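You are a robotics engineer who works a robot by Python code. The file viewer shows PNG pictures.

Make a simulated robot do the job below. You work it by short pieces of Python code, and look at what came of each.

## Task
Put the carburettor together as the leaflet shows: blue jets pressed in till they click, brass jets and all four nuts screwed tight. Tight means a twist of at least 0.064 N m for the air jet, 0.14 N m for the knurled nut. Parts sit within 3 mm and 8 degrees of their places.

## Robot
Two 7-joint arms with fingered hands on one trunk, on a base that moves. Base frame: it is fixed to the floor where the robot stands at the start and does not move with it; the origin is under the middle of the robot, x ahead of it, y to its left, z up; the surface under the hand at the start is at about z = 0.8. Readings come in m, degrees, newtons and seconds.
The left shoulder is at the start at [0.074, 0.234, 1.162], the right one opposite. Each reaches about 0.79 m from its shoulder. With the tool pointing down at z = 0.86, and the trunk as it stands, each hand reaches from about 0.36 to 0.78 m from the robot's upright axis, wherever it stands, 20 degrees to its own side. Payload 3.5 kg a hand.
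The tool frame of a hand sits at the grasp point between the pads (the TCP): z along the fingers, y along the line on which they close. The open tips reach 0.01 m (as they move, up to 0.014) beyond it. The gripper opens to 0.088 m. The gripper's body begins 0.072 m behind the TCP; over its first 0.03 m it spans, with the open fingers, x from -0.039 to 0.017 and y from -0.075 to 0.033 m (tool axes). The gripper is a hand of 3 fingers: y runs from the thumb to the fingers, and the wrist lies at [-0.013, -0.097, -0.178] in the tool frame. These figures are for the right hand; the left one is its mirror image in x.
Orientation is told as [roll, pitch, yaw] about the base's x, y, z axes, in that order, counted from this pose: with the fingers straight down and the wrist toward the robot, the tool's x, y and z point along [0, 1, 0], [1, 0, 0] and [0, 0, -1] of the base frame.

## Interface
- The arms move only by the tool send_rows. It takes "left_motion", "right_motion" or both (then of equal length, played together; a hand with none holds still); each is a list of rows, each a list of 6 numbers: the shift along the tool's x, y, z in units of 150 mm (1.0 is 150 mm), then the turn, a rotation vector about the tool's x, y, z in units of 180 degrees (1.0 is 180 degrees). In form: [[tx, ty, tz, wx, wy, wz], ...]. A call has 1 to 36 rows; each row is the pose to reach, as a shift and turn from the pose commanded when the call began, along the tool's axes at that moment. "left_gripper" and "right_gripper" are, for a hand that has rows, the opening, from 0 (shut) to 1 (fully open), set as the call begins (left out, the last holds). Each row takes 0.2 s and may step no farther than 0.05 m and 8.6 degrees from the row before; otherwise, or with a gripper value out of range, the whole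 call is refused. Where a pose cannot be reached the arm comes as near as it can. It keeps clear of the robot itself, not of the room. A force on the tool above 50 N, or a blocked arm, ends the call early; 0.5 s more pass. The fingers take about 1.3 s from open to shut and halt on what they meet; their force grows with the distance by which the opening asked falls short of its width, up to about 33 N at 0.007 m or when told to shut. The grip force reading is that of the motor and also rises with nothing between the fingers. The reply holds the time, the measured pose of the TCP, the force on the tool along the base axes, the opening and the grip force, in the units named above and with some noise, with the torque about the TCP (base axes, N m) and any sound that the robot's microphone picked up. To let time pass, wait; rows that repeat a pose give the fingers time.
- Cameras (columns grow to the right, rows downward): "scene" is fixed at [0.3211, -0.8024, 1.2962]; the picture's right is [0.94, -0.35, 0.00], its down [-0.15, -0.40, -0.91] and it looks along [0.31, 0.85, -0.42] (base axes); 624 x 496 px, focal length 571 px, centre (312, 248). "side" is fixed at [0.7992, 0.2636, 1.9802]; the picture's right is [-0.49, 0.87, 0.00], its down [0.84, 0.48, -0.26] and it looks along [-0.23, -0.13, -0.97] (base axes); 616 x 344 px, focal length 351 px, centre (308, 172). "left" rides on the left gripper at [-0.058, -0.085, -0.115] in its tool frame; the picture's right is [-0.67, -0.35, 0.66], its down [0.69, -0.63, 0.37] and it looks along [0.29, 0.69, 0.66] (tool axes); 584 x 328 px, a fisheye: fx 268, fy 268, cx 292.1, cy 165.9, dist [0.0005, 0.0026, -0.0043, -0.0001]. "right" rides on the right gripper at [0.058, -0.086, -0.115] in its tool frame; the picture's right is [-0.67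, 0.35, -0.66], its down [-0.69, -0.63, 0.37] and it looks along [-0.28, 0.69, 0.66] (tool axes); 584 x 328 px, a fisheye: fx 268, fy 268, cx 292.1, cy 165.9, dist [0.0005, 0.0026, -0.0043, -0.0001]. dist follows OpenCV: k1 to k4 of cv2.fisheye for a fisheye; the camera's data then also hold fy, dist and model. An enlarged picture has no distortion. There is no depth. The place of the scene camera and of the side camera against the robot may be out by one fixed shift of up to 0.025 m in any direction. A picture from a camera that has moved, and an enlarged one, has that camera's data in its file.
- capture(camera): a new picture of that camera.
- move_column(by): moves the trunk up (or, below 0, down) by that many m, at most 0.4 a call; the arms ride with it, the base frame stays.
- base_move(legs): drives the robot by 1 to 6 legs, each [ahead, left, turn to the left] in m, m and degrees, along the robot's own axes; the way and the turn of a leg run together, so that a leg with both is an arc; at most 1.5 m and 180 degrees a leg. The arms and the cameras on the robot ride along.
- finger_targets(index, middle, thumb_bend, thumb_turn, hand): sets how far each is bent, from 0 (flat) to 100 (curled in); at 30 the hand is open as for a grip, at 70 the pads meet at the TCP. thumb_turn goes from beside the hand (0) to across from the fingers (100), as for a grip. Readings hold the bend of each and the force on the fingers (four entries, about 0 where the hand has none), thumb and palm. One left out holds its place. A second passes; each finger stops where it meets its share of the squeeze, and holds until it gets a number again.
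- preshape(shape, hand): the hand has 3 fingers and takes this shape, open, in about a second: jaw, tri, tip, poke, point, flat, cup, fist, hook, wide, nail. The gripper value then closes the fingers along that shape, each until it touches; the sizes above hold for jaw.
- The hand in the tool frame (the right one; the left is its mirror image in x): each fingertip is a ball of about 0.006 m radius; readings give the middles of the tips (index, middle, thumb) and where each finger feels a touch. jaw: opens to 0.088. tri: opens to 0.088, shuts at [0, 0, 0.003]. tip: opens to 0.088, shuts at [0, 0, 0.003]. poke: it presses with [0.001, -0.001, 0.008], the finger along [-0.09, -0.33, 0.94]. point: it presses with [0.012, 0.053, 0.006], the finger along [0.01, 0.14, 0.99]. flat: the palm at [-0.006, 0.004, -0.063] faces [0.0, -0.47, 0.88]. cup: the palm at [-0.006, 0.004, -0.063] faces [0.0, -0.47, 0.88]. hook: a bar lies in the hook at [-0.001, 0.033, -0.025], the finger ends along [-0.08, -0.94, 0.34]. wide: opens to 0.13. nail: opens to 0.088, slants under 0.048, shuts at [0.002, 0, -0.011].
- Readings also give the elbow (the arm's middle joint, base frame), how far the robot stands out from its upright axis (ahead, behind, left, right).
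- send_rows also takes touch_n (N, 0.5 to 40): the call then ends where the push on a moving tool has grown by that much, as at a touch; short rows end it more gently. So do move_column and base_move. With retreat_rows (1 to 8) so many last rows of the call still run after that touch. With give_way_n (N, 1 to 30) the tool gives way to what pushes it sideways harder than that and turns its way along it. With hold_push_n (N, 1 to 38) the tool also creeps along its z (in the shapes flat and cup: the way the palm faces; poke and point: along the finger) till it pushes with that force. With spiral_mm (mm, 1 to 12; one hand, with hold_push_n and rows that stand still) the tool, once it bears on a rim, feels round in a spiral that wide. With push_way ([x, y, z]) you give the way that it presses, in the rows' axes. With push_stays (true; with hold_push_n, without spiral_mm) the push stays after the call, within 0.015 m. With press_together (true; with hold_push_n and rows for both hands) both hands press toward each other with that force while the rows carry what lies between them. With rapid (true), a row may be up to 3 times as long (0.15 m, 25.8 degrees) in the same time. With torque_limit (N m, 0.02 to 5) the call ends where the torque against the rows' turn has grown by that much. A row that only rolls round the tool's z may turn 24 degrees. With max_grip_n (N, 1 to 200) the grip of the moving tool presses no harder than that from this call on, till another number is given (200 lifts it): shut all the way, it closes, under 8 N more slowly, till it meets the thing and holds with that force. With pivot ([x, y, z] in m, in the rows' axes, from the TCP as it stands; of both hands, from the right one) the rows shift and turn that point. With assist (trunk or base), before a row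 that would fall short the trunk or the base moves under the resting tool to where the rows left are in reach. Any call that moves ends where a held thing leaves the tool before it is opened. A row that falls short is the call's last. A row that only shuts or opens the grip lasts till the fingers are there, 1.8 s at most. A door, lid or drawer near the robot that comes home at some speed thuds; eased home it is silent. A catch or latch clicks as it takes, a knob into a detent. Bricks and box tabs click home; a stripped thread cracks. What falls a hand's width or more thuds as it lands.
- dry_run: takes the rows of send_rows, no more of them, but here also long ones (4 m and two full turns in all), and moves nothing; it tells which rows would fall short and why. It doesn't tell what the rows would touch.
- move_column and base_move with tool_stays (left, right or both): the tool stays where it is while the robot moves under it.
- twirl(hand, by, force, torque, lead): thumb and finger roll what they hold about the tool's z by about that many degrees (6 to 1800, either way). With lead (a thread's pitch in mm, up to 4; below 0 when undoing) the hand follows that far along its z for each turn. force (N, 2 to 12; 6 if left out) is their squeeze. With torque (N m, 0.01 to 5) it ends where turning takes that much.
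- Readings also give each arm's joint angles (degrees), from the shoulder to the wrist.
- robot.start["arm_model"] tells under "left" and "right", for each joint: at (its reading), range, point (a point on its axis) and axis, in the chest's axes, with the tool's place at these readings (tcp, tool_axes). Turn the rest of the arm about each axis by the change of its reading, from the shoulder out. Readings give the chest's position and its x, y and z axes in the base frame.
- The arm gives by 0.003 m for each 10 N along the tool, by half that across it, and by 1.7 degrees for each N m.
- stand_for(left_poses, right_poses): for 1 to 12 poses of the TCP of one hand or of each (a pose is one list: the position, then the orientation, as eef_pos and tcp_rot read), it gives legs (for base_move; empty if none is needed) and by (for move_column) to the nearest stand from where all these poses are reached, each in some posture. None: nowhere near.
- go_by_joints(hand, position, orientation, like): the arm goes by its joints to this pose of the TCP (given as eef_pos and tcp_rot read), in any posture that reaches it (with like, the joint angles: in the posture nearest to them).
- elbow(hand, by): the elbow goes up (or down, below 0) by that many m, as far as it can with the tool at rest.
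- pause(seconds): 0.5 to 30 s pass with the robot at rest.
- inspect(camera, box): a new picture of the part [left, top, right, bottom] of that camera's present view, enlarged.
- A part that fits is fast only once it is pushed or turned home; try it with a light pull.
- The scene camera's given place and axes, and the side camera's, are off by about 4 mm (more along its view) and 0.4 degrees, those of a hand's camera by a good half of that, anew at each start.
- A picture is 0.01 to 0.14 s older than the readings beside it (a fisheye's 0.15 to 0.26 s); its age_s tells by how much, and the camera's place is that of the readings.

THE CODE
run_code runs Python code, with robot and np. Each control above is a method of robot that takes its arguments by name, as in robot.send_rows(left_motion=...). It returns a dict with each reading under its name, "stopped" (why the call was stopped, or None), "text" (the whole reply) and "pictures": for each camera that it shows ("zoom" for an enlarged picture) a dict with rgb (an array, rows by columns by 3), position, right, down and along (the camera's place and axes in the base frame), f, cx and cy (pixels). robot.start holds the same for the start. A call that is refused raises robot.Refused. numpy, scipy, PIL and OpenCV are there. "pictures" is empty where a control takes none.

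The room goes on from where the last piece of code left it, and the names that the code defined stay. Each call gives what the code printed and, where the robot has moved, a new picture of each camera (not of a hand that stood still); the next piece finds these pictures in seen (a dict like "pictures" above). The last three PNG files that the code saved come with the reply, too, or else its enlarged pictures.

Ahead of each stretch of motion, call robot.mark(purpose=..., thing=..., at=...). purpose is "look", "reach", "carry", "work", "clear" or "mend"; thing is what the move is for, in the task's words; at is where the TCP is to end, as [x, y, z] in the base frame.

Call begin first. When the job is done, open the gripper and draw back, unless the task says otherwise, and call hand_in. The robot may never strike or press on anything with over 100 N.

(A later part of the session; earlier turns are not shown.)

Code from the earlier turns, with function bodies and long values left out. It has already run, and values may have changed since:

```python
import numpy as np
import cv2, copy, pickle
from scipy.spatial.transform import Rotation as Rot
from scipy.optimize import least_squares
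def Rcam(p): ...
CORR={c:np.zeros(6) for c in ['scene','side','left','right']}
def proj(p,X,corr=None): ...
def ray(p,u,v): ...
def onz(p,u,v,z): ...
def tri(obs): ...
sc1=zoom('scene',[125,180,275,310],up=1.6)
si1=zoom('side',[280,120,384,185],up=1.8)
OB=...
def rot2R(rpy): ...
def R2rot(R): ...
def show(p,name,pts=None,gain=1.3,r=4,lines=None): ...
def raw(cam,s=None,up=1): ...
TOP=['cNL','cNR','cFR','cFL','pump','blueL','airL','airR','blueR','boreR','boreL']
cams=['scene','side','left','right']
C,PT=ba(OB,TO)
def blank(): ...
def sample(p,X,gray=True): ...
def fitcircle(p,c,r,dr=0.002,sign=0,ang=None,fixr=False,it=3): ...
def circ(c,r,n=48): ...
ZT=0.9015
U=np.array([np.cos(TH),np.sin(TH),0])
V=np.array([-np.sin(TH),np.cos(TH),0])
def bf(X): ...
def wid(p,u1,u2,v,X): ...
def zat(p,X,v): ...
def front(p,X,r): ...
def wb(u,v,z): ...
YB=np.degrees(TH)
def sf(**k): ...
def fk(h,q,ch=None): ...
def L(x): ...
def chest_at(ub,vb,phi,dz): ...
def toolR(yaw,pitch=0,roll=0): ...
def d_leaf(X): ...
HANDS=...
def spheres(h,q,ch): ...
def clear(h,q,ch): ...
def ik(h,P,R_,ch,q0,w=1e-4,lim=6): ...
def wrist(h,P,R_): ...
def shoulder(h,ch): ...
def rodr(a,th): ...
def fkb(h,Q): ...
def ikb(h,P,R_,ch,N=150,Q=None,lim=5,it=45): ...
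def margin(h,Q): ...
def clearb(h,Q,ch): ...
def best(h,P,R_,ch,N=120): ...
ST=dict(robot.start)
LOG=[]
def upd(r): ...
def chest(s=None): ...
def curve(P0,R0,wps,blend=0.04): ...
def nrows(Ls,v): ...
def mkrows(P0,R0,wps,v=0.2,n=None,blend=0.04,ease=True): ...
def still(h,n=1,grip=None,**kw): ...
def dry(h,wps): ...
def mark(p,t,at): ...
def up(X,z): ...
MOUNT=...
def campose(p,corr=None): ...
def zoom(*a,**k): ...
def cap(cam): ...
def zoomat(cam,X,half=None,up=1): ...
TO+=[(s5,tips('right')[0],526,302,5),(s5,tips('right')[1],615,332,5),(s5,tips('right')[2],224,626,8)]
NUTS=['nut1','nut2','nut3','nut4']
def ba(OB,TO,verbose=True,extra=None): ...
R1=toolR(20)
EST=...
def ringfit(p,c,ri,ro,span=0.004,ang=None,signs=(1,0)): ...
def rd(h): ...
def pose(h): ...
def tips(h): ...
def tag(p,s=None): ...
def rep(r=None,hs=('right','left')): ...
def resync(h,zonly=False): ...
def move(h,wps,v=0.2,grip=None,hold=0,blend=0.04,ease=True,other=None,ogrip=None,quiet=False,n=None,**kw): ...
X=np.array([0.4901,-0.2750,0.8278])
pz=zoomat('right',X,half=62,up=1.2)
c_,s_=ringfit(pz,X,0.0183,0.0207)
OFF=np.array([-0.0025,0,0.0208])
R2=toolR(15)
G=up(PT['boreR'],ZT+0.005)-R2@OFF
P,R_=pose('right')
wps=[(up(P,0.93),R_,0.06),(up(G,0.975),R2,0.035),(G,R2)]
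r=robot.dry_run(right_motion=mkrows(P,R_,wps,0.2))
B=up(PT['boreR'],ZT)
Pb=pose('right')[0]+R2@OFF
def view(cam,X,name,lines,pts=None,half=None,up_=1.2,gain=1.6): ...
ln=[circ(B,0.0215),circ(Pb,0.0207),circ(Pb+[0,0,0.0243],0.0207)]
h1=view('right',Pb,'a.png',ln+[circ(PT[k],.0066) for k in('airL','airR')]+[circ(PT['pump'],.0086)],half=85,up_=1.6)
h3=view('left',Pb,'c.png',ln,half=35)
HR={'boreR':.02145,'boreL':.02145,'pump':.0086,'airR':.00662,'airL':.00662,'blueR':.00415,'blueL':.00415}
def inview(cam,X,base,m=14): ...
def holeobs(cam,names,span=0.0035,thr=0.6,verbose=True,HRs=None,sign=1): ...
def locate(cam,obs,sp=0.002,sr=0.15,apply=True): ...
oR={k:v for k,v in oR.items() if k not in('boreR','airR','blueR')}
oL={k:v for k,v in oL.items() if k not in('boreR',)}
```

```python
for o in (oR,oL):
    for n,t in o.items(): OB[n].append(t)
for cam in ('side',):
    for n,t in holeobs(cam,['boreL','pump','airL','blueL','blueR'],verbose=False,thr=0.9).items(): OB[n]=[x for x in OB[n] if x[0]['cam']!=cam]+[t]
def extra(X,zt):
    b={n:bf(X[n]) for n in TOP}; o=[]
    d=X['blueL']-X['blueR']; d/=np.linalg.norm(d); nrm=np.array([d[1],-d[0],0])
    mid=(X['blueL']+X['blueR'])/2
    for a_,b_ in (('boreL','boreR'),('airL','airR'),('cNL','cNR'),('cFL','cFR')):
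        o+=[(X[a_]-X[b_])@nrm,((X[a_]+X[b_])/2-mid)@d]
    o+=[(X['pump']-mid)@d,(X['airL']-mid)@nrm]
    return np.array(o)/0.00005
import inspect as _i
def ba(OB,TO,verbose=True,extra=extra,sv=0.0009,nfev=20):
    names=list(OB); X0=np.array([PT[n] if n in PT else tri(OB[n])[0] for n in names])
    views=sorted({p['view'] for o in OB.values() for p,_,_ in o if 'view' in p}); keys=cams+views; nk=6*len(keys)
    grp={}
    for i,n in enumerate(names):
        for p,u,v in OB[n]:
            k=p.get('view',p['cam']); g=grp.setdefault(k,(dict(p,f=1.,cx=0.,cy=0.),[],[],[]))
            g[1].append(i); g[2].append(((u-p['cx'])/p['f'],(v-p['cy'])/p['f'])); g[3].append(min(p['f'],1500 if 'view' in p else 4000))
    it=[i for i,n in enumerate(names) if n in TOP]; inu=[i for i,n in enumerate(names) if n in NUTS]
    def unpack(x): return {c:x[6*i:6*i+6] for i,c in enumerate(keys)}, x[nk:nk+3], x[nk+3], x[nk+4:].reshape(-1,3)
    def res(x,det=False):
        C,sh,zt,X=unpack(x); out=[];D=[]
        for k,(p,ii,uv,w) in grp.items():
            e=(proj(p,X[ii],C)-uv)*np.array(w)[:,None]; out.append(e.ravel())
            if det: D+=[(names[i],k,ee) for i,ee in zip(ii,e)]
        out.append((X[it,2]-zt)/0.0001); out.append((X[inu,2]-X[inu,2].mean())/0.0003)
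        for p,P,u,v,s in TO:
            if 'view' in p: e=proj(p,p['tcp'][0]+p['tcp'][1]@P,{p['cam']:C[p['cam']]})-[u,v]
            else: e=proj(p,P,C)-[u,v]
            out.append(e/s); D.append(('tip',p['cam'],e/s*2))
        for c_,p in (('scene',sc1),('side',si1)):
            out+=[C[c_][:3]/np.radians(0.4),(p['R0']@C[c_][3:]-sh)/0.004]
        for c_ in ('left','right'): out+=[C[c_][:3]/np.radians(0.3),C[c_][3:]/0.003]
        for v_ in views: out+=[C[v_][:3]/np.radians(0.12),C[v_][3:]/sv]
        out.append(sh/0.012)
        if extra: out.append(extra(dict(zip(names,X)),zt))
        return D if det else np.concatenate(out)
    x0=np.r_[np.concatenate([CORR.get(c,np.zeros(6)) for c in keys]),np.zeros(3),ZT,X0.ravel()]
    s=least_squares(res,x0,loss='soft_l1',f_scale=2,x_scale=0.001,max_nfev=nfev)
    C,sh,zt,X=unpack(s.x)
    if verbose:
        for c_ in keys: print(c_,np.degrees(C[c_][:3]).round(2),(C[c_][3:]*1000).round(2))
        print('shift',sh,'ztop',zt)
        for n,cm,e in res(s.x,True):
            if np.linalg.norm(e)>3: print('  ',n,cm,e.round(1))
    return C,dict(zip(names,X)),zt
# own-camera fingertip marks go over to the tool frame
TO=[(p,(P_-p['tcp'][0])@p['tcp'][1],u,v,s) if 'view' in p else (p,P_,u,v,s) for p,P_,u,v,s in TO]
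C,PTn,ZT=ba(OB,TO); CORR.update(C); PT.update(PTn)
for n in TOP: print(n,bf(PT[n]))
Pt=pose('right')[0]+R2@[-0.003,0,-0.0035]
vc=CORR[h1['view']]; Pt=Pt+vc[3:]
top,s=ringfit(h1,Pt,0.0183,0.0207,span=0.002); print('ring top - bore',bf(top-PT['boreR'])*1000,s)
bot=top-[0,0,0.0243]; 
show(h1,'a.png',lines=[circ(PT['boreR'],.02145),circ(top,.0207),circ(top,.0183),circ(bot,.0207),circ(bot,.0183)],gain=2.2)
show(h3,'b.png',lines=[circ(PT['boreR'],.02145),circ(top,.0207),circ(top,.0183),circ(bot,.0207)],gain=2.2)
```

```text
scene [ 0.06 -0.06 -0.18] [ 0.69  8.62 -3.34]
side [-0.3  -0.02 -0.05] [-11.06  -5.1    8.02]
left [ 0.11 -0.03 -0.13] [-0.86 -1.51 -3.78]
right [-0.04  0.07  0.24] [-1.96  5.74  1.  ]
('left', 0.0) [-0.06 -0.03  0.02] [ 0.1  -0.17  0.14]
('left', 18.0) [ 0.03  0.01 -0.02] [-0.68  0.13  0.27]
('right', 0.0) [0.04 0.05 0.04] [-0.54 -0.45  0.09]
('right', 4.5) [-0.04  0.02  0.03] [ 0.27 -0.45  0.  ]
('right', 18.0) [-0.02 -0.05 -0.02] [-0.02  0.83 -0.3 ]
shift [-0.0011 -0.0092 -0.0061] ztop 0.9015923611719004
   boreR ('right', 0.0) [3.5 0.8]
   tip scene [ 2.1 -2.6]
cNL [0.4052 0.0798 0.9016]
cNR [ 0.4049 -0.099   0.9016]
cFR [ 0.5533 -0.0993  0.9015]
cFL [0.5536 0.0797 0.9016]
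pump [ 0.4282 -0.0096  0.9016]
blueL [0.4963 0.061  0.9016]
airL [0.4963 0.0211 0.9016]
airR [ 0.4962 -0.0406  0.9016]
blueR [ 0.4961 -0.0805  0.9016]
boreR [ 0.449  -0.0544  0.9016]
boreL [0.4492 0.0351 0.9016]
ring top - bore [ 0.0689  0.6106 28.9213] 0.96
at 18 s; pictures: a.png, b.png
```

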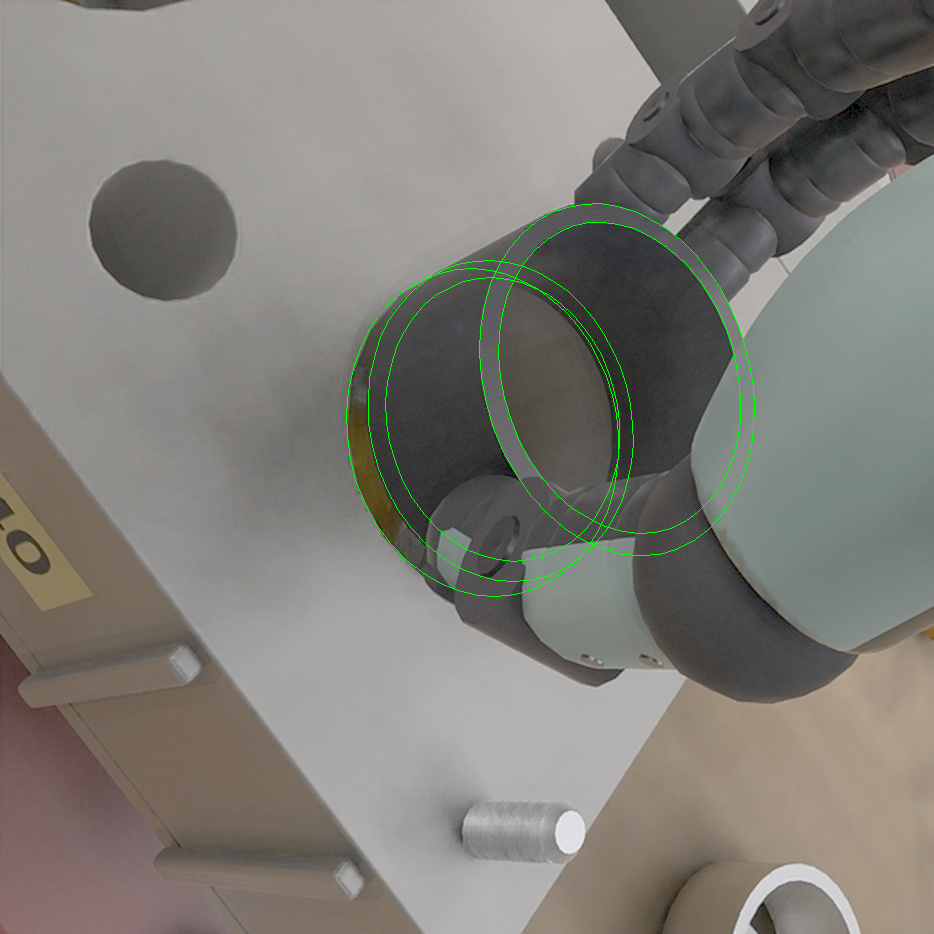

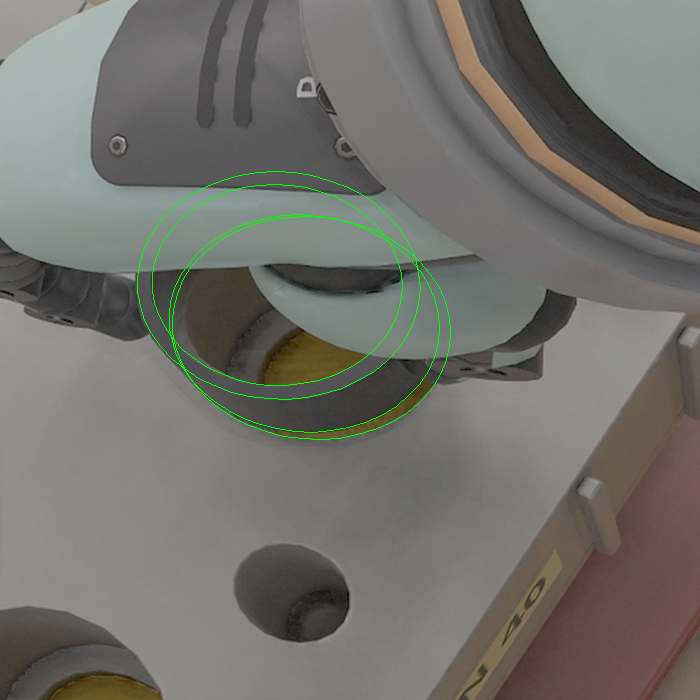

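```python
P,R_=pose('right'); d=0.0001*U-0.0008*V
r=move('right',[(P+d+[0,0,-0.003],R_,0.001),(P+d+[0,0,-0.0148],R_)],v=0.025,touch_n=4,hold=1)
blank()
```

```text
> right_touch: [[0.0038, 0.0189, 0.0025], [-0.0095, 0.0183, 0.0024], [-0.0011, -0.0212, 0.0023]]
R t=19.4 est [ 0.4481 -0.0525  0.9125] rd-est [ 1.5  1.4 -2.6] [-0.3 -0.3  0.1] F [-0.3, 0.2, -0.1] M [0.01, -0.01, -0.01] open 0.0354 gf 7.1 ff [3.8, 2.3, 0.1, 0.0, 5.8, 0.0] q [ 78  23 -68 106  69 -95  90] elz 1.06
at 19 s; pictures: scene, right, side, z.png
```

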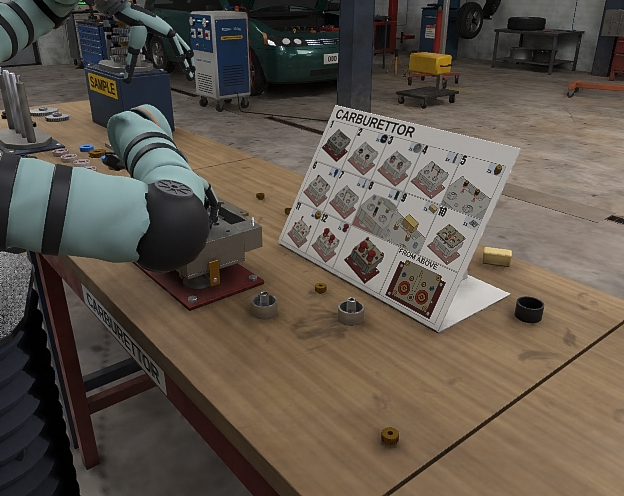

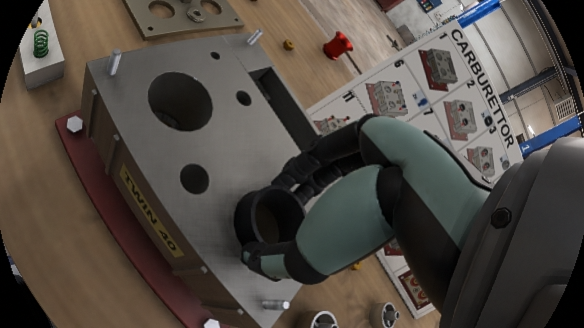

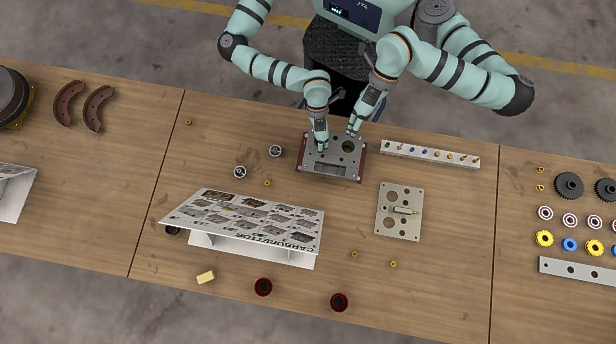

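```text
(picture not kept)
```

```python
o=holeobs('right',['boreL','pump','airL','blueL'],verbose=False); locate('right',o)
mark('clear','black choke ring in the right bore',pose('right')[0]+[0,0,0.09])
still('right',2,grip=0.054)
P,R_=pose('right')
move('right',[(P+[0,0,0.04],R_,0.025),(wb(0.43,-0.2,1.02),toolR(-5))],v=0.2,hold=0)
p=view('side',PT['boreR'],'a.png',[circ(PT['boreR'],.02145)],up_=1.5,gain=2)
p=view('left',PT['boreR'],'b.png',[],half=40,gain=2)
```

```text
locate right dpos(bench) [ 0.3  -0.35  0.65] drot [-0.05 -0.09 -0.03] res mm 0.1
  > right_mean force: [0.02, -0.05, -0.15]
R t=21.0 est [ 0.4481 -0.0525  0.9125] rd-est [ 1.5  1.3 -2.4] [-0.3 -0.3  0.1] F [0.7, 0.4, -0.8] M [0.02, -0.02, -0.02] open 0.053 gf 0.1 ff [0.0, 0.0, 0.0, 0.1, 0.0, 0.0] q [ 78  23 -68 106  69 -95  90] elz 1.06
R t=23.1 est [ 0.43 -0.2   1.02] rd-est [ 1.7  0.7 -1.5] [ 0.   0.  -0.1] F [1.2, -0.4, -0.8] M [0.0, 0.0, 0.0] open 0.053 gf 0.0 ff [0.0, 0.0, 0.0, 0.0, 0.0, 0.0] q [  85   48  -59  120   91 -108  107] elz 1.15
at 23 s; pictures: scene, right, side, a.png, b.png
```

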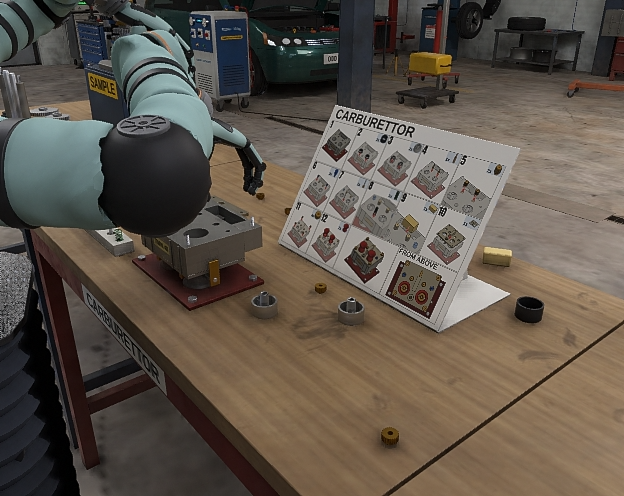

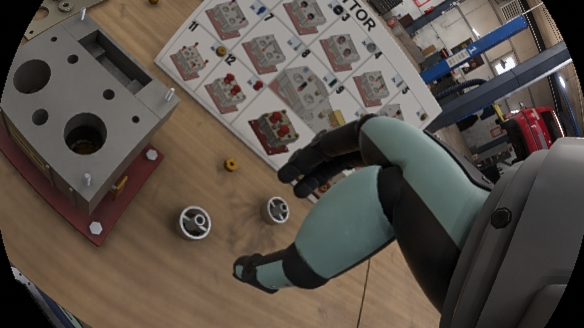

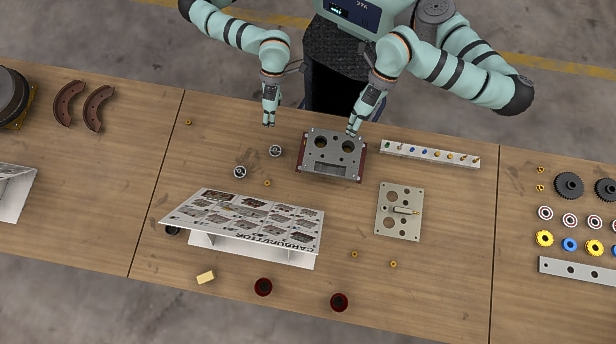

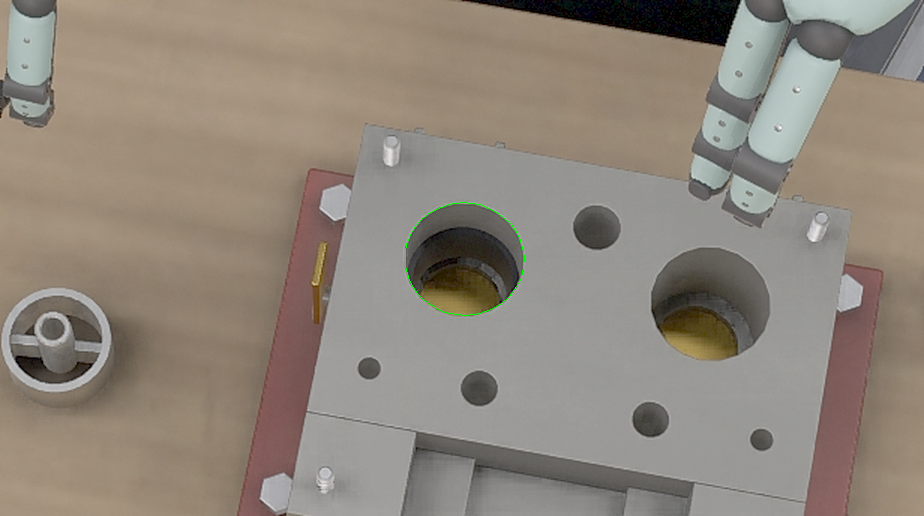

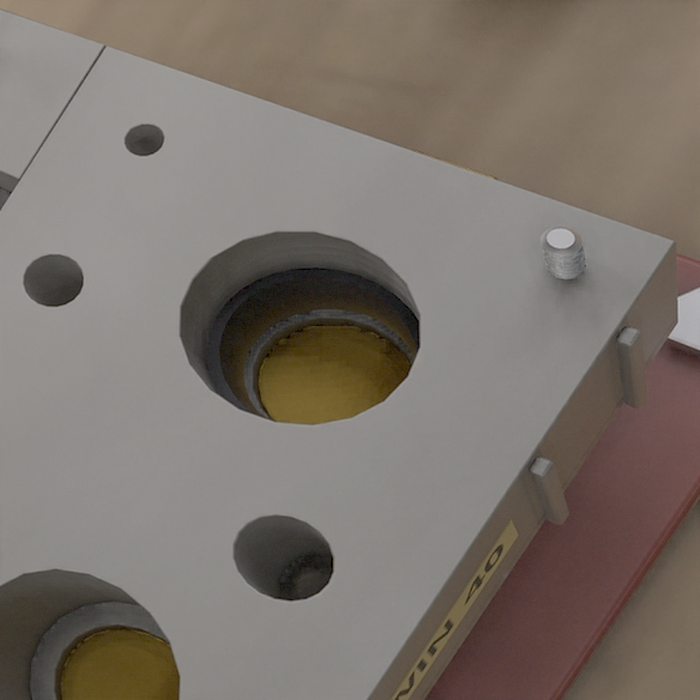

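```python
BASE=np.array([(0.24,0.12),(0.215,0.175),(0,0.22),(-0.18,0.22),(-0.24,0.14)]); BASE=np.r_[BASE,BASE[::-1]*[1,-1]]
PLATE=np.array([(0.188,0.085),(0.174,0.13),(0.13,0.16),(0,0.17),(-0.12,0.16),(-0.17,0.1)]); PLATE=np.r_[PLATE,PLATE[::-1]*[1,-1]]
from matplotlib.path import Path as _P
```

```text
Traceback (most recent call last):
  File "code40", line 4, in <module>
    from matplotlib.path import Path as _P
ModuleNotFoundError: No module named 'matplotlib'
at 23 s; pictures: none, as the robot has not moved
```

```python
LEGS=np.array([(0.305,v) for v in (-0.51,-0.56,-0.605,-0.655,0.475,0.52,0.57,0.615)])
def umax(vb,phi,mg=0.015):
    c,s=np.cos(np.radians(phi)),np.sin(np.radians(phi)); M=np.array([[c,-s],[s,c]])
    u=0.308-mg-(PLATE@M.T)[:,0].max()
    while min(-cv2.pointPolygonTest(((BASE@M.T+[u,vb])*1000).astype(np.float32),tuple(float(a) for a in l*1000),True) for l in LEGS)<mg*1000: u-=0.002
    return u
FP=np.r_[wb(0.932,-0.3317,0)[:2],0.826]
def evalpose(h,P,R_,ch,sg=-1,N=60):
    Q=ikb(h,P,R_,ch,N)
    Q=Q[np.sign(Q[:,5])==sg] if len(Q) else Q
    if not len(Q): return None
    dl,dt,el=clearb(h,Q,ch); return Q,dl,dt,el
for vb,phi in [(-0.30,45),(-0.30,60),(-0.38,45),(-0.45,45),(-0.45,60),(-0.55,75),(-0.6,90),(-0.68,90)]:
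    ub=umax(vb,phi); ch=chest_at(ub,vb,phi,-0.13); sh=shoulder('right',ch); print('stand',round(ub,3),vb,phi,bf(sh))
    for yaw,pi,ro in [(122.6,0,-45),(122.6,0,-55),(32.6,0,25),(32.6,10,30),(32.6,20,35)]:
        R_=toolR(yaw,pi,ro); W=wrist('right',FP,R_); dd=np.linalg.norm(W-sh)
        if dd>0.587: continue
        e=evalpose('right',FP,R_,ch)
        if e is None: print('    ',yaw,pi,ro,round(dd,3),'none'); continue
        Q,dl,dt,el=e; i=dl.argmax(); print('    ',yaw,pi,ro,round(dd,3),Q[i].round(0),'lf',dl.min().round(3),dl.max().round(3),'tb',dt[i].round(3),bf(el[i]).round(2))
blank()
```

```text
stand 0.078 -0.3 45 [ 0.2981 -0.4097  1.0331]
     122.6 0 -55 0.583 [  45.   73.  -24.   32.  159.  -80. -126.] lf -0.026 0.028 tb 0.015 [ 0.58 -0.51  0.96]
stand 0.089 -0.3 60 [ 0.3304 -0.349   1.0331]
     122.6 0 -45 0.574 [  10.   96.  -34.   40. -159.  -79. -131.] lf -0.045 0.013 tb 0.023 [ 0.61 -0.49  1.03]
     122.6 0 -55 0.563 [  -7.   78.   22.   48.  159.  -77. -125.] lf -0.048 0.035 tb 0.015 [ 0.58 -0.52  0.96]
     32.6 0 25 0.579 [ 13.  88.  -9.  35. 151. -73.  -6.] lf -0.046 -0.004 tb 0.029 [ 0.61 -0.47  1.  ]
     32.6 10 30 0.575 [  1.  85.   4.  40. 159. -66. -17.] lf -0.041 0.021 tb 0.03 [ 0.6  -0.5   0.99]
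     32.6 20 35 0.577 [  -0.   90.  -19.   39. -159.  -63.  -41.] lf -0.034 0.032 tb 0.02 [ 0.6 -0.5  1. ]
stand 0.078 -0.38 45 [ 0.2981 -0.4897  1.0331]
     122.6 0 -55 0.577 [  53.   70.  -38.   37.  159.  -67. -126.] lf -0.01 0.047 tb 0.015 [ 0.59 -0.56  0.97]
stand 0.068 -0.45 45 [ 0.2881 -0.5597  1.0331]
stand 0.081 -0.45 60 [ 0.3224 -0.499   1.0331]
     122.6 0 -45 0.569 [  31.   79.  -13.   43.  147.  -71. -108.] lf -0.027 0.049 tb 0.023 [ 0.62 -0.57  0.97]
     122.6 0 -55 0.554 [  20.   82.  -13.   52.  159.  -56. -125.] lf -0.014 0.064 tb 0.015 [ 0.61 -0.6   0.97]
     32.6 0 25 0.579 [ 44.  79. -25.  35. 129. -68.   8.] lf -0.032 0.028 tb 0.029 [ 0.62 -0.54  0.99]
     32.6 10 30 0.567 [ 36.  87. -40.  44. 159. -48. -12.] lf -0.026 0.052 tb 0.03 [ 0.62 -0.58  1.  ]
     32.6 20 35 0.565 [ 21.  76.  -3.  46. 144. -49. -17.] lf -0.014 0.074 tb 0.02 [ 0.61 -0.59  0.95]
stand 0.071 -0.55 75 [ 0.3162 -0.535   1.0331]
     122.6 0 -45 0.577 [  14.   85.   -8.   37.  159.  -66. -112.] lf -0.012 0.05 tb 0.023 [ 0.62 -0.58  0.99]
     122.6 0 -55 0.561 [  -1.   83.    6.   48.  159.  -53. -125.] lf -0.008 0.067 tb 0.015 [ 0.61 -0.61  0.97]
     32.6 10 30 0.576 [ 11.  82.   4.  39. 135. -54.  -1.] lf -0.01 0.056 tb 0.03 [ 0.62 -0.59  0.97]
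     32.6 20 35 0.572 [  3.  82.   2.  42. 159. -43. -24.] lf 0.0 0.077 tb 0.02 [ 0.61 -0.61  0.97]
stand 0.069 -0.6 90 [ 0.3022 -0.522   1.0331]
     122.6 0 -55 0.574 [ -22.   74.   40.   43.  147.  -60. -120.] lf -0.01 0.062 tb 0.015 [ 0.6  -0.6   0.96]
     32.6 20 35 0.585 [-20.  75.  33.  36. 152. -49. -22.] lf 0.012 0.071 tb 0.02 [ 0.6  -0.59  0.96]
stand 0.073 -0.68 90 [ 0.3062 -0.602   1.0331]
     122.6 0 -55 0.581 [  -4.   78.   23.   36.  144.  -56. -119.] lf 0.018 0.068 tb 0.015 [ 0.61 -0.62  0.96]
at 23 s; pictures: z.png
```

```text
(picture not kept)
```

```python
def arc(ub,vb,phi):
    x,y,hd=ST['robot x, y, heading']; T=wb(ub,vb,0)[:2]-[x,y]; th=np.radians(YB+phi-hd)
    a=np.arctan2(T[1],T[0])-np.radians(hd)-th/2; Ls=np.linalg.norm(T)*(1 if abs(th)<1e-6 else (th/2)/np.sin(th/2))
    return [float(Ls*np.cos(a)),float(Ls*np.sin(a)),float(np.degrees(th))]
def stand():
    x,y,hd=ST['robot x, y, heading']; return np.r_[bf([x,y,0])[:2],hd-YB]
def drive(legs,**kw):
    x0,y0,h0=ST['robot x, y, heading']
    r=upd(robot.base_move(legs=legs,**kw)); x,y,hd=ST['robot x, y, heading']
    Rz=Rot.from_euler('z',hd-h0,degrees=True).as_matrix()
    for h in EST:
        if kw.get('tool_stays') in (h,'both'): continue
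        EST[h]=(Rz@(EST[h][0]-[x0,y0,0])+[x,y,0],Rz@EST[h][1])
    rep(r); print('stand',stand()); return r
lg=arc(0.072,-0.45,60); print(lg)
mark('reach','second black choke ring behind the leaflet',up(PT['ch2'],0.824))
drive([lg])
```

```text
[-0.09662853267015296, -0.48474122878134734, 79.02694655913872]
  > cut short: leg 1
R t=26.7 est [ 0.3547 -0.0693  1.02  ] rd-est [-1.5  2.9 -1.6] [ 0.2 -0.1  0.1] F [0.2, 0.7, -0.1] M [0.0, -0.01, 0.0] open 0.053 gf 0.1 ff [0.0, 0.1, 0.1, 0.0, 0.0, 0.1] q [  85   48  -59  120   92 -108  107] elz 1.15
L t=26.7 est [0.1277 0.0011 1.1462] rd-est [-1.8  0.7 -0. ] [-0.1  0.   0.1] F [0.0, -0.5, 0.0] M [0.02, 0.02, 0.0] open 0.0875 gf 0.1 ff [0.0, 0.0, 0.0, 0.1, 0.0, 0.0] q [  98   79  -51  131  123 -115  113] elz 1.26
stand [ 0.0746 -0.4532 59.7731]
at 27 s; pictures: scene, right, left, side
```

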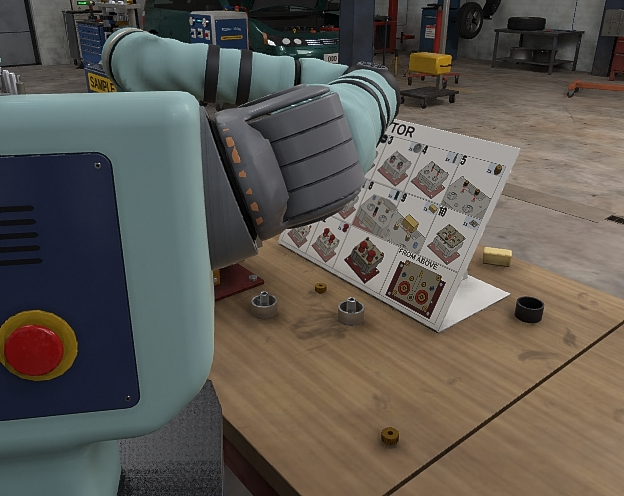

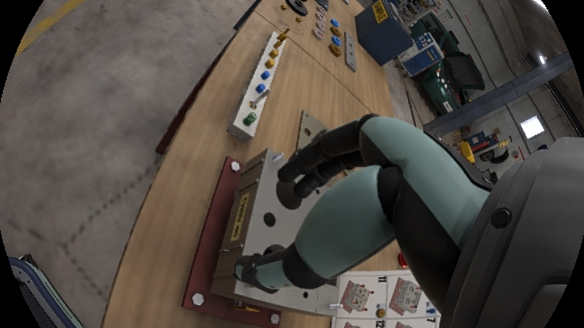

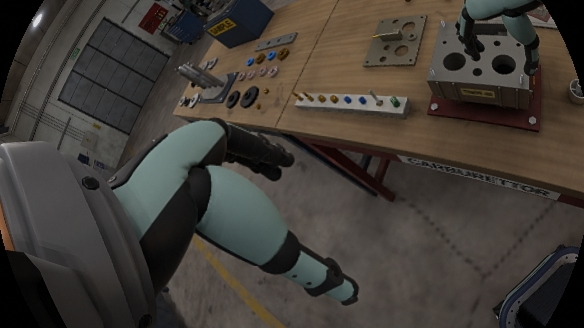

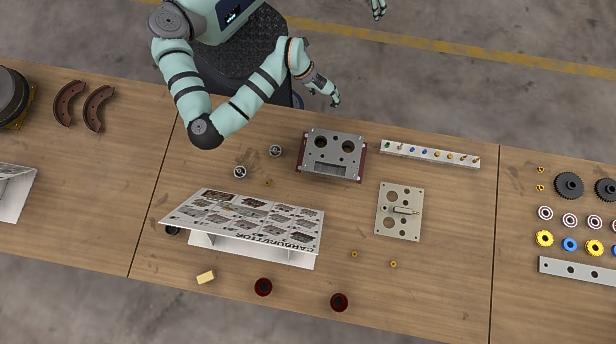

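```python
print(LOG[-1]['stopped'],[l for l in LOG[-1]['text'].split('\n') if not l.startswith(('left_','right_'))])
print({k:v for k,v in LOG[-1].items() if not k.startswith(('left_','right_','text'))})
p=zoom('side',[150,0,330,125],up=1.6)
x,y,hd=ST['robot x, y, heading']; Rz=Rot.from_euler('z',hd,degrees=True).as_matrix()
def poly(Pg,z): 
    q=np.c_[Pg,np.full(len(Pg),z)]@Rz.T+[x,y,0]; return np.r_[q,q[:1]]
show(p,'a.png',lines=[poly(PLATE,0.88),poly(BASE,0.28)],gain=1.8)
o=holeobs('right',['pump','boreR','boreL','airR','blueR']); 
o2=holeobs('left',['pump','boreL','airL','blueL','airR','blueR','boreR'],span=0.005)
```

```text
None ['time: 26.7', 'trunk travel left (down, up): [-0.225, 0.23]', 'robot x, y, heading: [0.2183, -0.4041, 78.8]', 'stands out: [0.534, 0.236, 0.528, 0.429]', 'chest position: [0.2216, -0.387, 1.1475]', 'chest axes: [[0.1897, 0.9714, -0.1426], [-0.9814, 0.1917, 0.0007], [0.028, 0.1398, 0.9898]]', 'cut short: leg 1']
{'stopped': None, 'time': 26.7, 'trunk travel left (down, up)': [-0.225, 0.23], 'robot x, y, heading': [0.2183, -0.4041, 78.8], 'stands out': [0.534, 0.236, 0.528, 0.429], 'chest position': [0.2216, -0.387, 1.1475], 'chest axes': [[0.1897, 0.9714, -0.1426], [-0.9814, 0.1917, 0.0007], [0.028, 0.1398, 0.9898]], 'cut short': 'leg 1'}
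    pump score 1.0 d [-1.11  0.38] res 0.03
    boreR score 0.33 d [-0.49  0.54] res 0.17
    boreL score 0.65 d [-1.5   0.69] res 0.1
    airR score 0.07 d [2.54 1.57] res 0.28
    blueR score 1.0 d [-0.38  0.86] res 0.03
    pump score 1.0 d [-1.15  0.54] res 0.03
    boreL score 1.0 d [-1.18  0.6 ] res 0.09
    airL score 0.22 d [-1.59  0.52] res 0.22
    blueL score 1.0 d [-1.38  0.76] res 0.06
    airR score 1.0 d [-1.32  0.71] res 0.03
    blueR score 1.0 d [-1.3   0.76] res 0.04
    boreR score 1.0 d [-0.87  0.65] res 0.07
at 27 s; pictures: a.png
```

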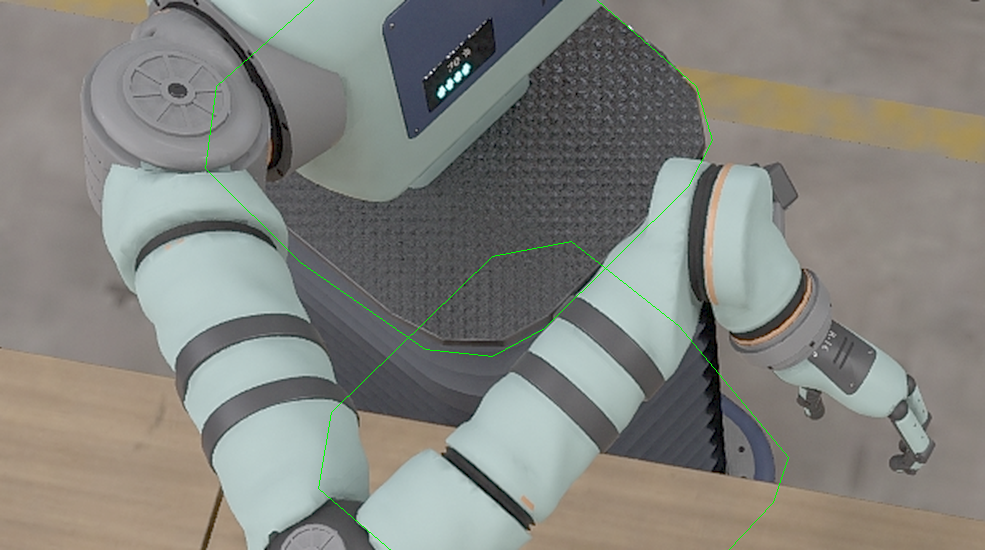

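```python
def adopt(h,x,wr=0.0):
    P,R_=pose(h); EST[h]=(P+x[3:],R_@Rot.from_rotvec(x[:3]*wr).as_matrix())
    v=(h,round(ST['time'],2))
xl=locate('left',{k:v for k,v in o2.items() if k!='airL'},sr=0.08); xr=locate('right',{k:o[k] for k in('pump','blueR')},sr=0.08)
EST['right']=(EST['right'][0]+0.001*U-0.0005*V,EST['right'][1]); EST['left']=(EST['left'][0]+xl[3:],EST['left'][1])
ZTAB=0.8035
for cam,ang in (('scene',None),('side',np.arange(-60,120,4))):
    p=zoomat(cam,PT['ch2']); c_,s=ringfit(p,up(PT['ch2'],0.8278),0.0183,0.0207,ang=ang); print(cam,c_,bf(c_),s)
    if cam=='scene': c1=c_
    else: c2=c_
PT['ch2']=(c1+c2)/2
def handclear(h,wps,blend=0.04):
    pts,sl,s=curve(*pose(h),wps,blend); Hs=HANDS.copy()
    if h=='left': Hs[:,0]*=-1
    RR=sl(np.clip(pts[:,3],0,len(wps))).as_matrix(); X=pts[:,None,:3]+np.einsum('nij,kj->nki',RR,Hs[:,:3])
    d=d_leaf(X.reshape(-1,3)).reshape(len(pts),-1)-Hs[:,3]
    W=pts[:,:3]+RR@np.array([-.013 if h=='right' else .013,-.097,-.178]); sh=np.linalg.norm(W-shoulder(h,chest()),axis=1)
    print('leaflet clearance',d.min().round(3),'at',bf(pts[d.min(1).argmin(),:3]).round(3),'part',d.min(0).argmin(),'wrist-shoulder',sh.min().round(3),sh.max().round(3))
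def drun(h,wps,v=0.2,blend=0.04):
    rows=mkrows(*pose(h),wps,v,blend=blend); r=robot.dry_run(**{h+'_motion':rows}); print(len(rows),'rows:',r['text'].split('\n')[0][:330]); handclear(h,wps,blend)
R1=toolR(45); G=up(PT['ch2'],0.8243)-R1@[-0.002,0,0]
wps=[(wb(0.57,-0.25,0.93),toolR(65),0.1),(wb(0.64,-0.53,0.89),toolR(48),0.08),(up(G,0.875)-0.004*V,R1,0.025),(G,R1)]
drun('right',wps); blank()
```

```text
locate left dpos(bench) [ 0.41  0.6  -0.48] drot [ 0.01 -0.16  0.16] res mm 0.31
  locate right dpos(bench) [ 0.86 -0.45  0.07] drot [-0.05  0.1   0.19] res mm 0.17
scene [ 0.9174 -0.1917  0.8278] [ 0.8048 -0.4803  0.8278] 1.91
side [ 0.9174 -0.1921  0.8278] [ 0.8047 -0.4807  0.8278] 1.81
22 rows: every row is in reach
leaflet clearance 0.038 at [ 0.692 -0.513  0.886] part 2 wrist-shoulder 0.259 0.462
at 27 s; pictures: scene, side, z.png
```

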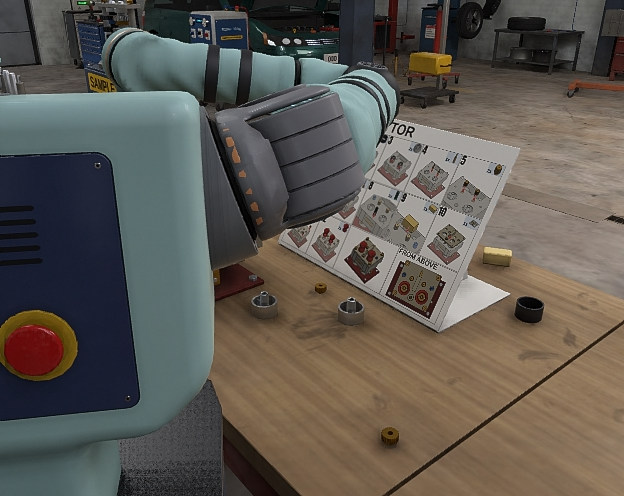

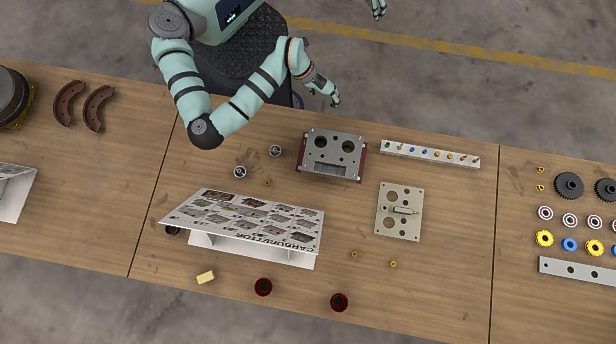

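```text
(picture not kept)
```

```python
move('right',wps,v=0.2,grip=0.060,hold=2)
X=PT['ch2']
pz=zoomat('right',X,half=62,up=1.2); c_,s_=ringfit(pz,X,0.0183,0.0207); print(c_,s_,(c_-pose('right')[0])@R1)
show(pz,'a.png',np.r_[[c_],tips('right')],lines=[circ(c_,.0183),circ(c_,0.0207)],gain=1.8)
pq=zoomat('scene',X,up=1.3); show(pq,'b.png',np.r_[[X],tips('right')],lines=[circ(X,.0183),circ(X,0.0207)],gain=1.8)
print((tips('right')-c_)@R1,bf(ST['right_elbow']))
```

```text
> right_mean force: [0.2, 0.1, -0.12]
R t=31.9 est [ 0.8033 -0.479   0.8243] rd-est [-0.6  2.1 -1.9] [-0.  -0.1 -0.1] F [0.1, -0.1, -0.7] M [-0.03, -0.01, 0.0] open 0.0585 gf 0.1 ff [0.0, 0.0, 0.0, 0.0, 0.0, 0.0] q [ 47 110 -96  91  27   6  84] elz 1.22
[ 0.92   -0.1932  0.8278] 1.24 [-0.0049 -0.0001 -0.0035]
[[ 0.0098  0.0368  0.0062]
 [-0.0053  0.0357  0.0059]
 [ 0.0048 -0.0365  0.0056]] [ 0.5781 -0.6434  1.2239]
at 32 s; pictures: scene, right, side, a.png, b.png
```

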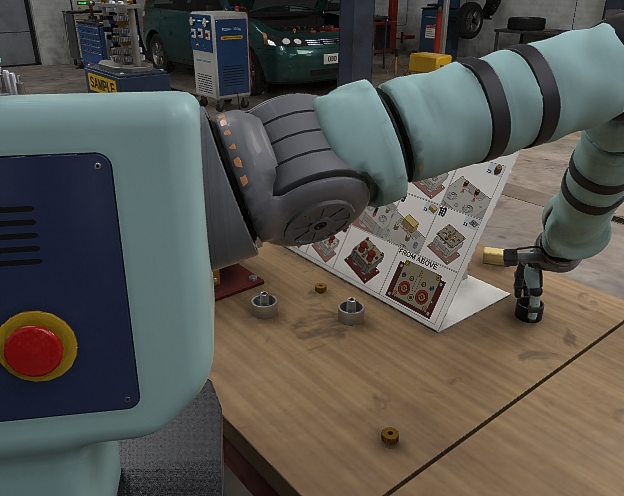

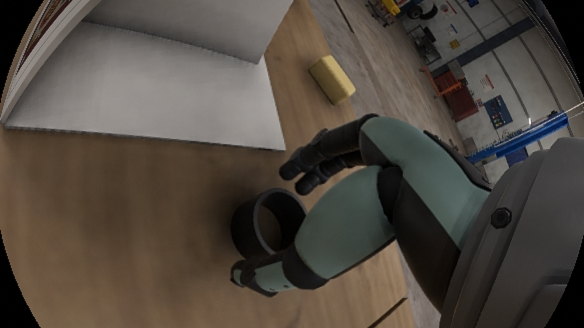

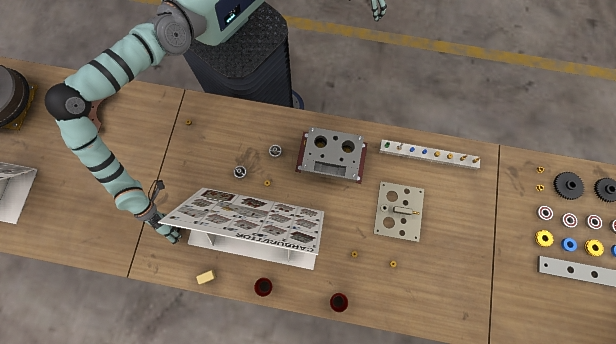

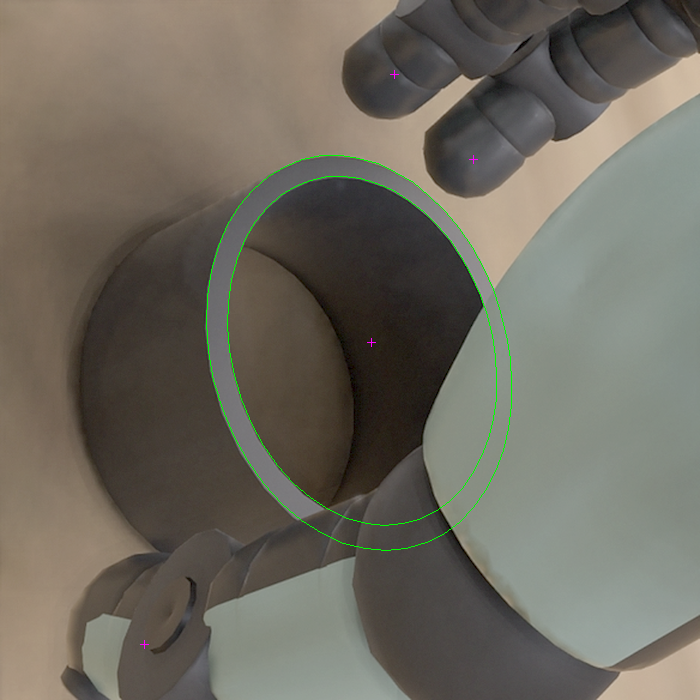

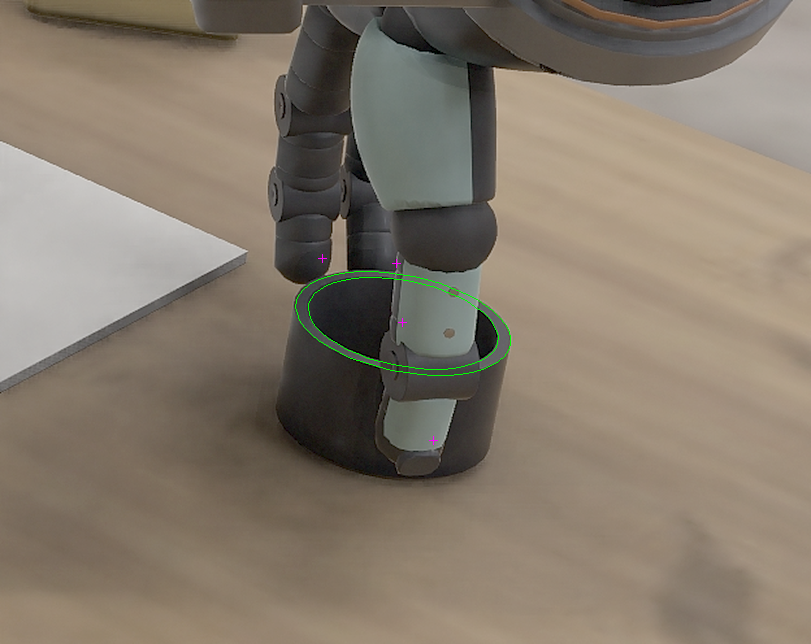

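```python
P,R_=pose('right'); EST['right']=(P+(X-c_)*[1,1,0],R_)
pf=zoomat('right',FP,half=45,up=1.2)
G=up(X,0.8243)-R1@[-0.002,0,0]
move('right',[(G,R1)],v=0.03,quiet=True)
still('right',1,grip=0,max_grip_n=7)
pz=zoomat('right',X,half=62,up=1.2); c_,s_=ringfit(pz,X,0.0183,0.0207); off=(c_-pose('right')[0])@R1; print(s_,off)
OFF=np.array([off[0],off[1],0.0208])
R2=toolR(70); G=up(PT['boreL'],ZT+0.005)-R2@OFF
P,R_=pose('right')
wps=[(up(P,0.88)-0.004*V,R_,0.025),(wb(0.63,-0.535,0.91),toolR(48),0.08),(wb(0.52,-0.2,0.975),toolR(65),0.1),(up(G,0.972),R2,0.035),(G,R2)]
drun('right',wps); blank()
```

```text
> right_mean force: [0.14, -0.12, -0.02]
  > right_touch: [[0.0045, 0.0181, 0.0037], [-0.0083, 0.019, 0.0029], [-0.0011, -0.0211, 0.0019]]
R t=34.7 est [ 0.8033 -0.479   0.8243] rd-est [ 0.7  2.7 -1.1] [-0.2 -0.  -0.1] F [0.1, -0.6, 0.7] M [-0.03, 0.02, 0.01] open 0.0351 gf 4.8 ff [2.6, 2.1, 0.0, 0.0, 4.5, 0.1] q [ 47 110 -96  91  26   6  85] elz 1.23
1.09 [-0.0039 -0.0012 -0.0035]
24 rows: right hand would fall short: row 11, 12, 13, 14, 15, 16, 17, 18, 19, 20, 21, 22, 23, 24 (row 11: joint 2, 4 at its end (1 is at the shoulder); short by 0.039 m and 2.0 degrees; another posture of the arm reaches the last pose; with assist the robot looks for a place from which the rows are in reach)
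leaflet clearance 0.039 at [ 0.713 -0.51   0.896] part 2 wrist-shoulder 0.228 0.465
at 35 s; pictures: scene, right, side, z.png
```

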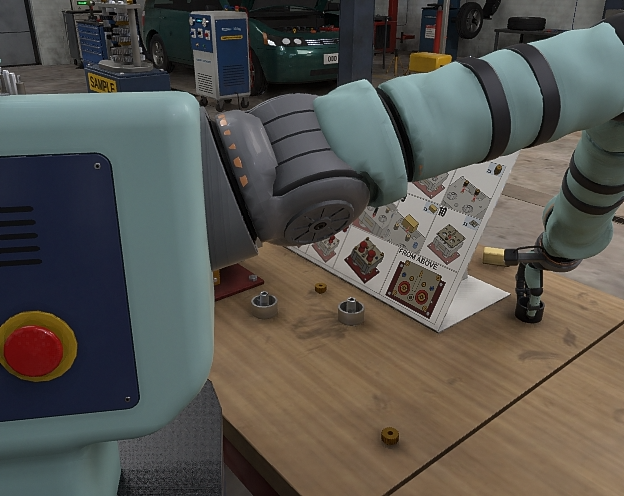

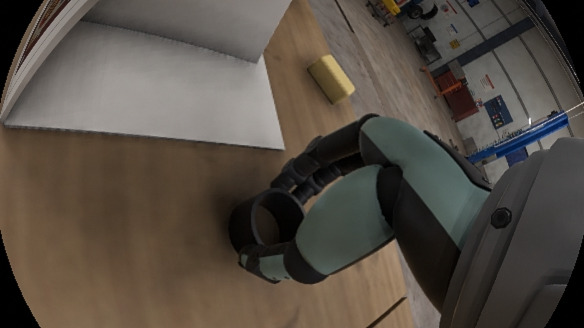

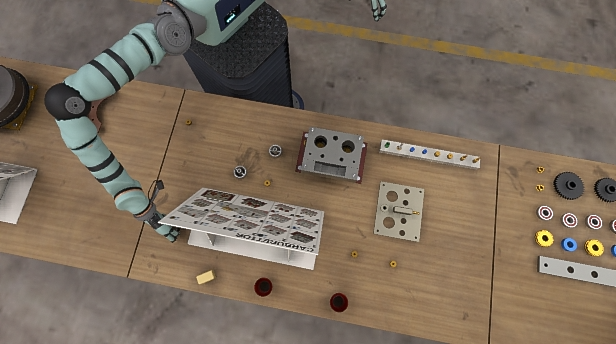

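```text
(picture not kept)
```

```python
for y1,y2,u2,z2 in [(48,65,0.58,0.93),(60,75,0.58,0.93),(65,80,0.59,0.92),(35,40,0.6,0.92)]:
    R2=toolR(y2-5); G=up(PT['boreL'],ZT+0.005)-R2@OFF
    wps=[(up(P,0.865)-0.004*V,R_,0.02),(wb(0.64,-0.54,0.875),toolR(y1),0.08),(wb(u2,-0.25,z2),toolR(y2),0.08),(wb(0.49,-0.13,0.975),R2,0.05),(up(G,0.972),R2,0.035),(G,R2)]
    print(y1,y2,u2,z2); drun('right',wps)
blank()
```

```text
48 65 0.58 0.93
23 rows: every row is in reach
leaflet clearance 0.035 at [ 0.625 -0.468  0.889] part 0 wrist-shoulder 0.267 0.467
60 75 0.58 0.93
23 rows: every row is in reach
leaflet clearance 0.039 at [ 0.628 -0.478  0.887] part 0 wrist-shoulder 0.283 0.465
65 80 0.59 0.92
23 rows: every row is in reach
leaflet clearance 0.039 at [ 0.63  -0.477  0.885] part 0 wrist-shoulder 0.298 0.465
35 40 0.6 0.92
23 rows: every row is in reach
leaflet clearance 0.025 at [ 0.628 -0.452  0.889] part 0 wrist-shoulder 0.257 0.485
at 35 s; pictures: scene, side, z.png
```

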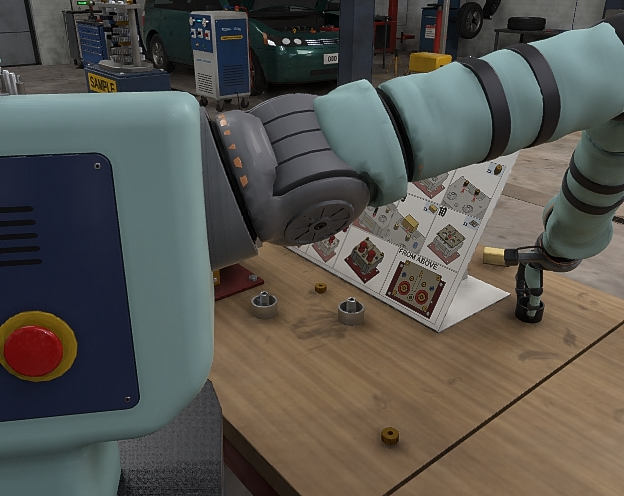

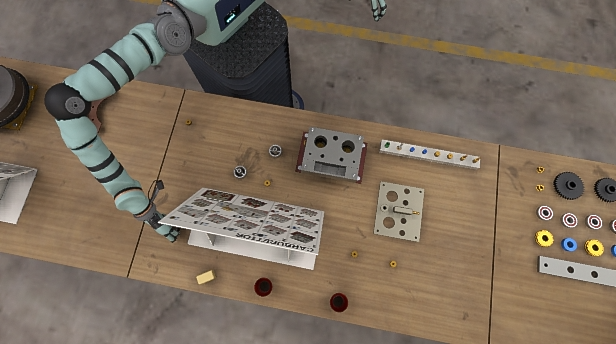

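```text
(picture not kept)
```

```python
R2=toolR(70); G=up(PT['boreL'],ZT+0.005)-R2@OFF
wps=[(up(P,0.865)-0.004*V,R_,0.02),(wb(0.64,-0.54,0.875),toolR(60),0.08),(wb(0.575,-0.25,0.93),toolR(75),0.08),(wb(0.49,-0.13,0.975),R2,0.05),(up(G,0.972),R2,0.035),(G,R2)]
mark('carry','black choke ring into the left bore',G+[0,0,-0.015])
move('right',wps,v=0.2,hold=2)
oR=holeobs('right',list(HR)); oL=holeobs('left',list(HR))
B=PT['boreL']; Pb=pose('right')[0]+R2@OFF
ln=[circ(B,0.02145),circ(Pb,0.0207),circ(Pb+[0,0,0.0243],0.0207)]
h1=view('right',Pb,'a.png',ln+[circ(PT[k],HR[k]) for k in('airL','blueL','pump')],half=95,up_=1.6)
h3=view('left',Pb,'c.png',ln,half=25)
```

```text
> right_mean force: [-0.15, 0.11, -0.37]
  > right_touch: [[0.0047, 0.017, 0.0032], [-0.0088, 0.0191, 0.0032], [-0.0008, -0.0203, 0.0033]]
R t=40.7 est [0.446  0.0376 0.9274] rd-est [-1.5  2.3 -0.8] [0.1 0.1 0.2] F [-0.4, 0.2, 0.2] M [0.02, 0.04, 0.0] open 0.0341 gf 7.5 ff [3.0, 2.9, 0.0, 0.0, 5.7, 0.1] q [ 71  36 -51  88  69 -90  76] elz 1.06
    boreL score 0.52 d [ 2.51 -2.14] res 0.19
    pump score 1.0 d [ 2.34 -2.17] res 0.05
    airL score 0.22 d [ 2.31 -2.58] res 0.25
    blueL score 0.12 d [-1.16 -2.19] res 0.16
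    boreR score 0.99 d [ 0.84 -0.35] res 0.09
    boreL score 0.63 d [ 1.19 -0.54] res 0.12
    pump score 0.99 d [ 0.88 -0.39] res 0.03
    airR score 1.0 d [ 0.4  -0.51] res 0.04
    airL score 0.06 d [2.39 3.  ] res 0.22
    blueR score 1.0 d [ 0.07 -0.45] res 0.04
    blueL score 0.54 d [ 0.83 -0.71] res 0.07
at 41 s; pictures: scene, right, side, a.png, c.png
```

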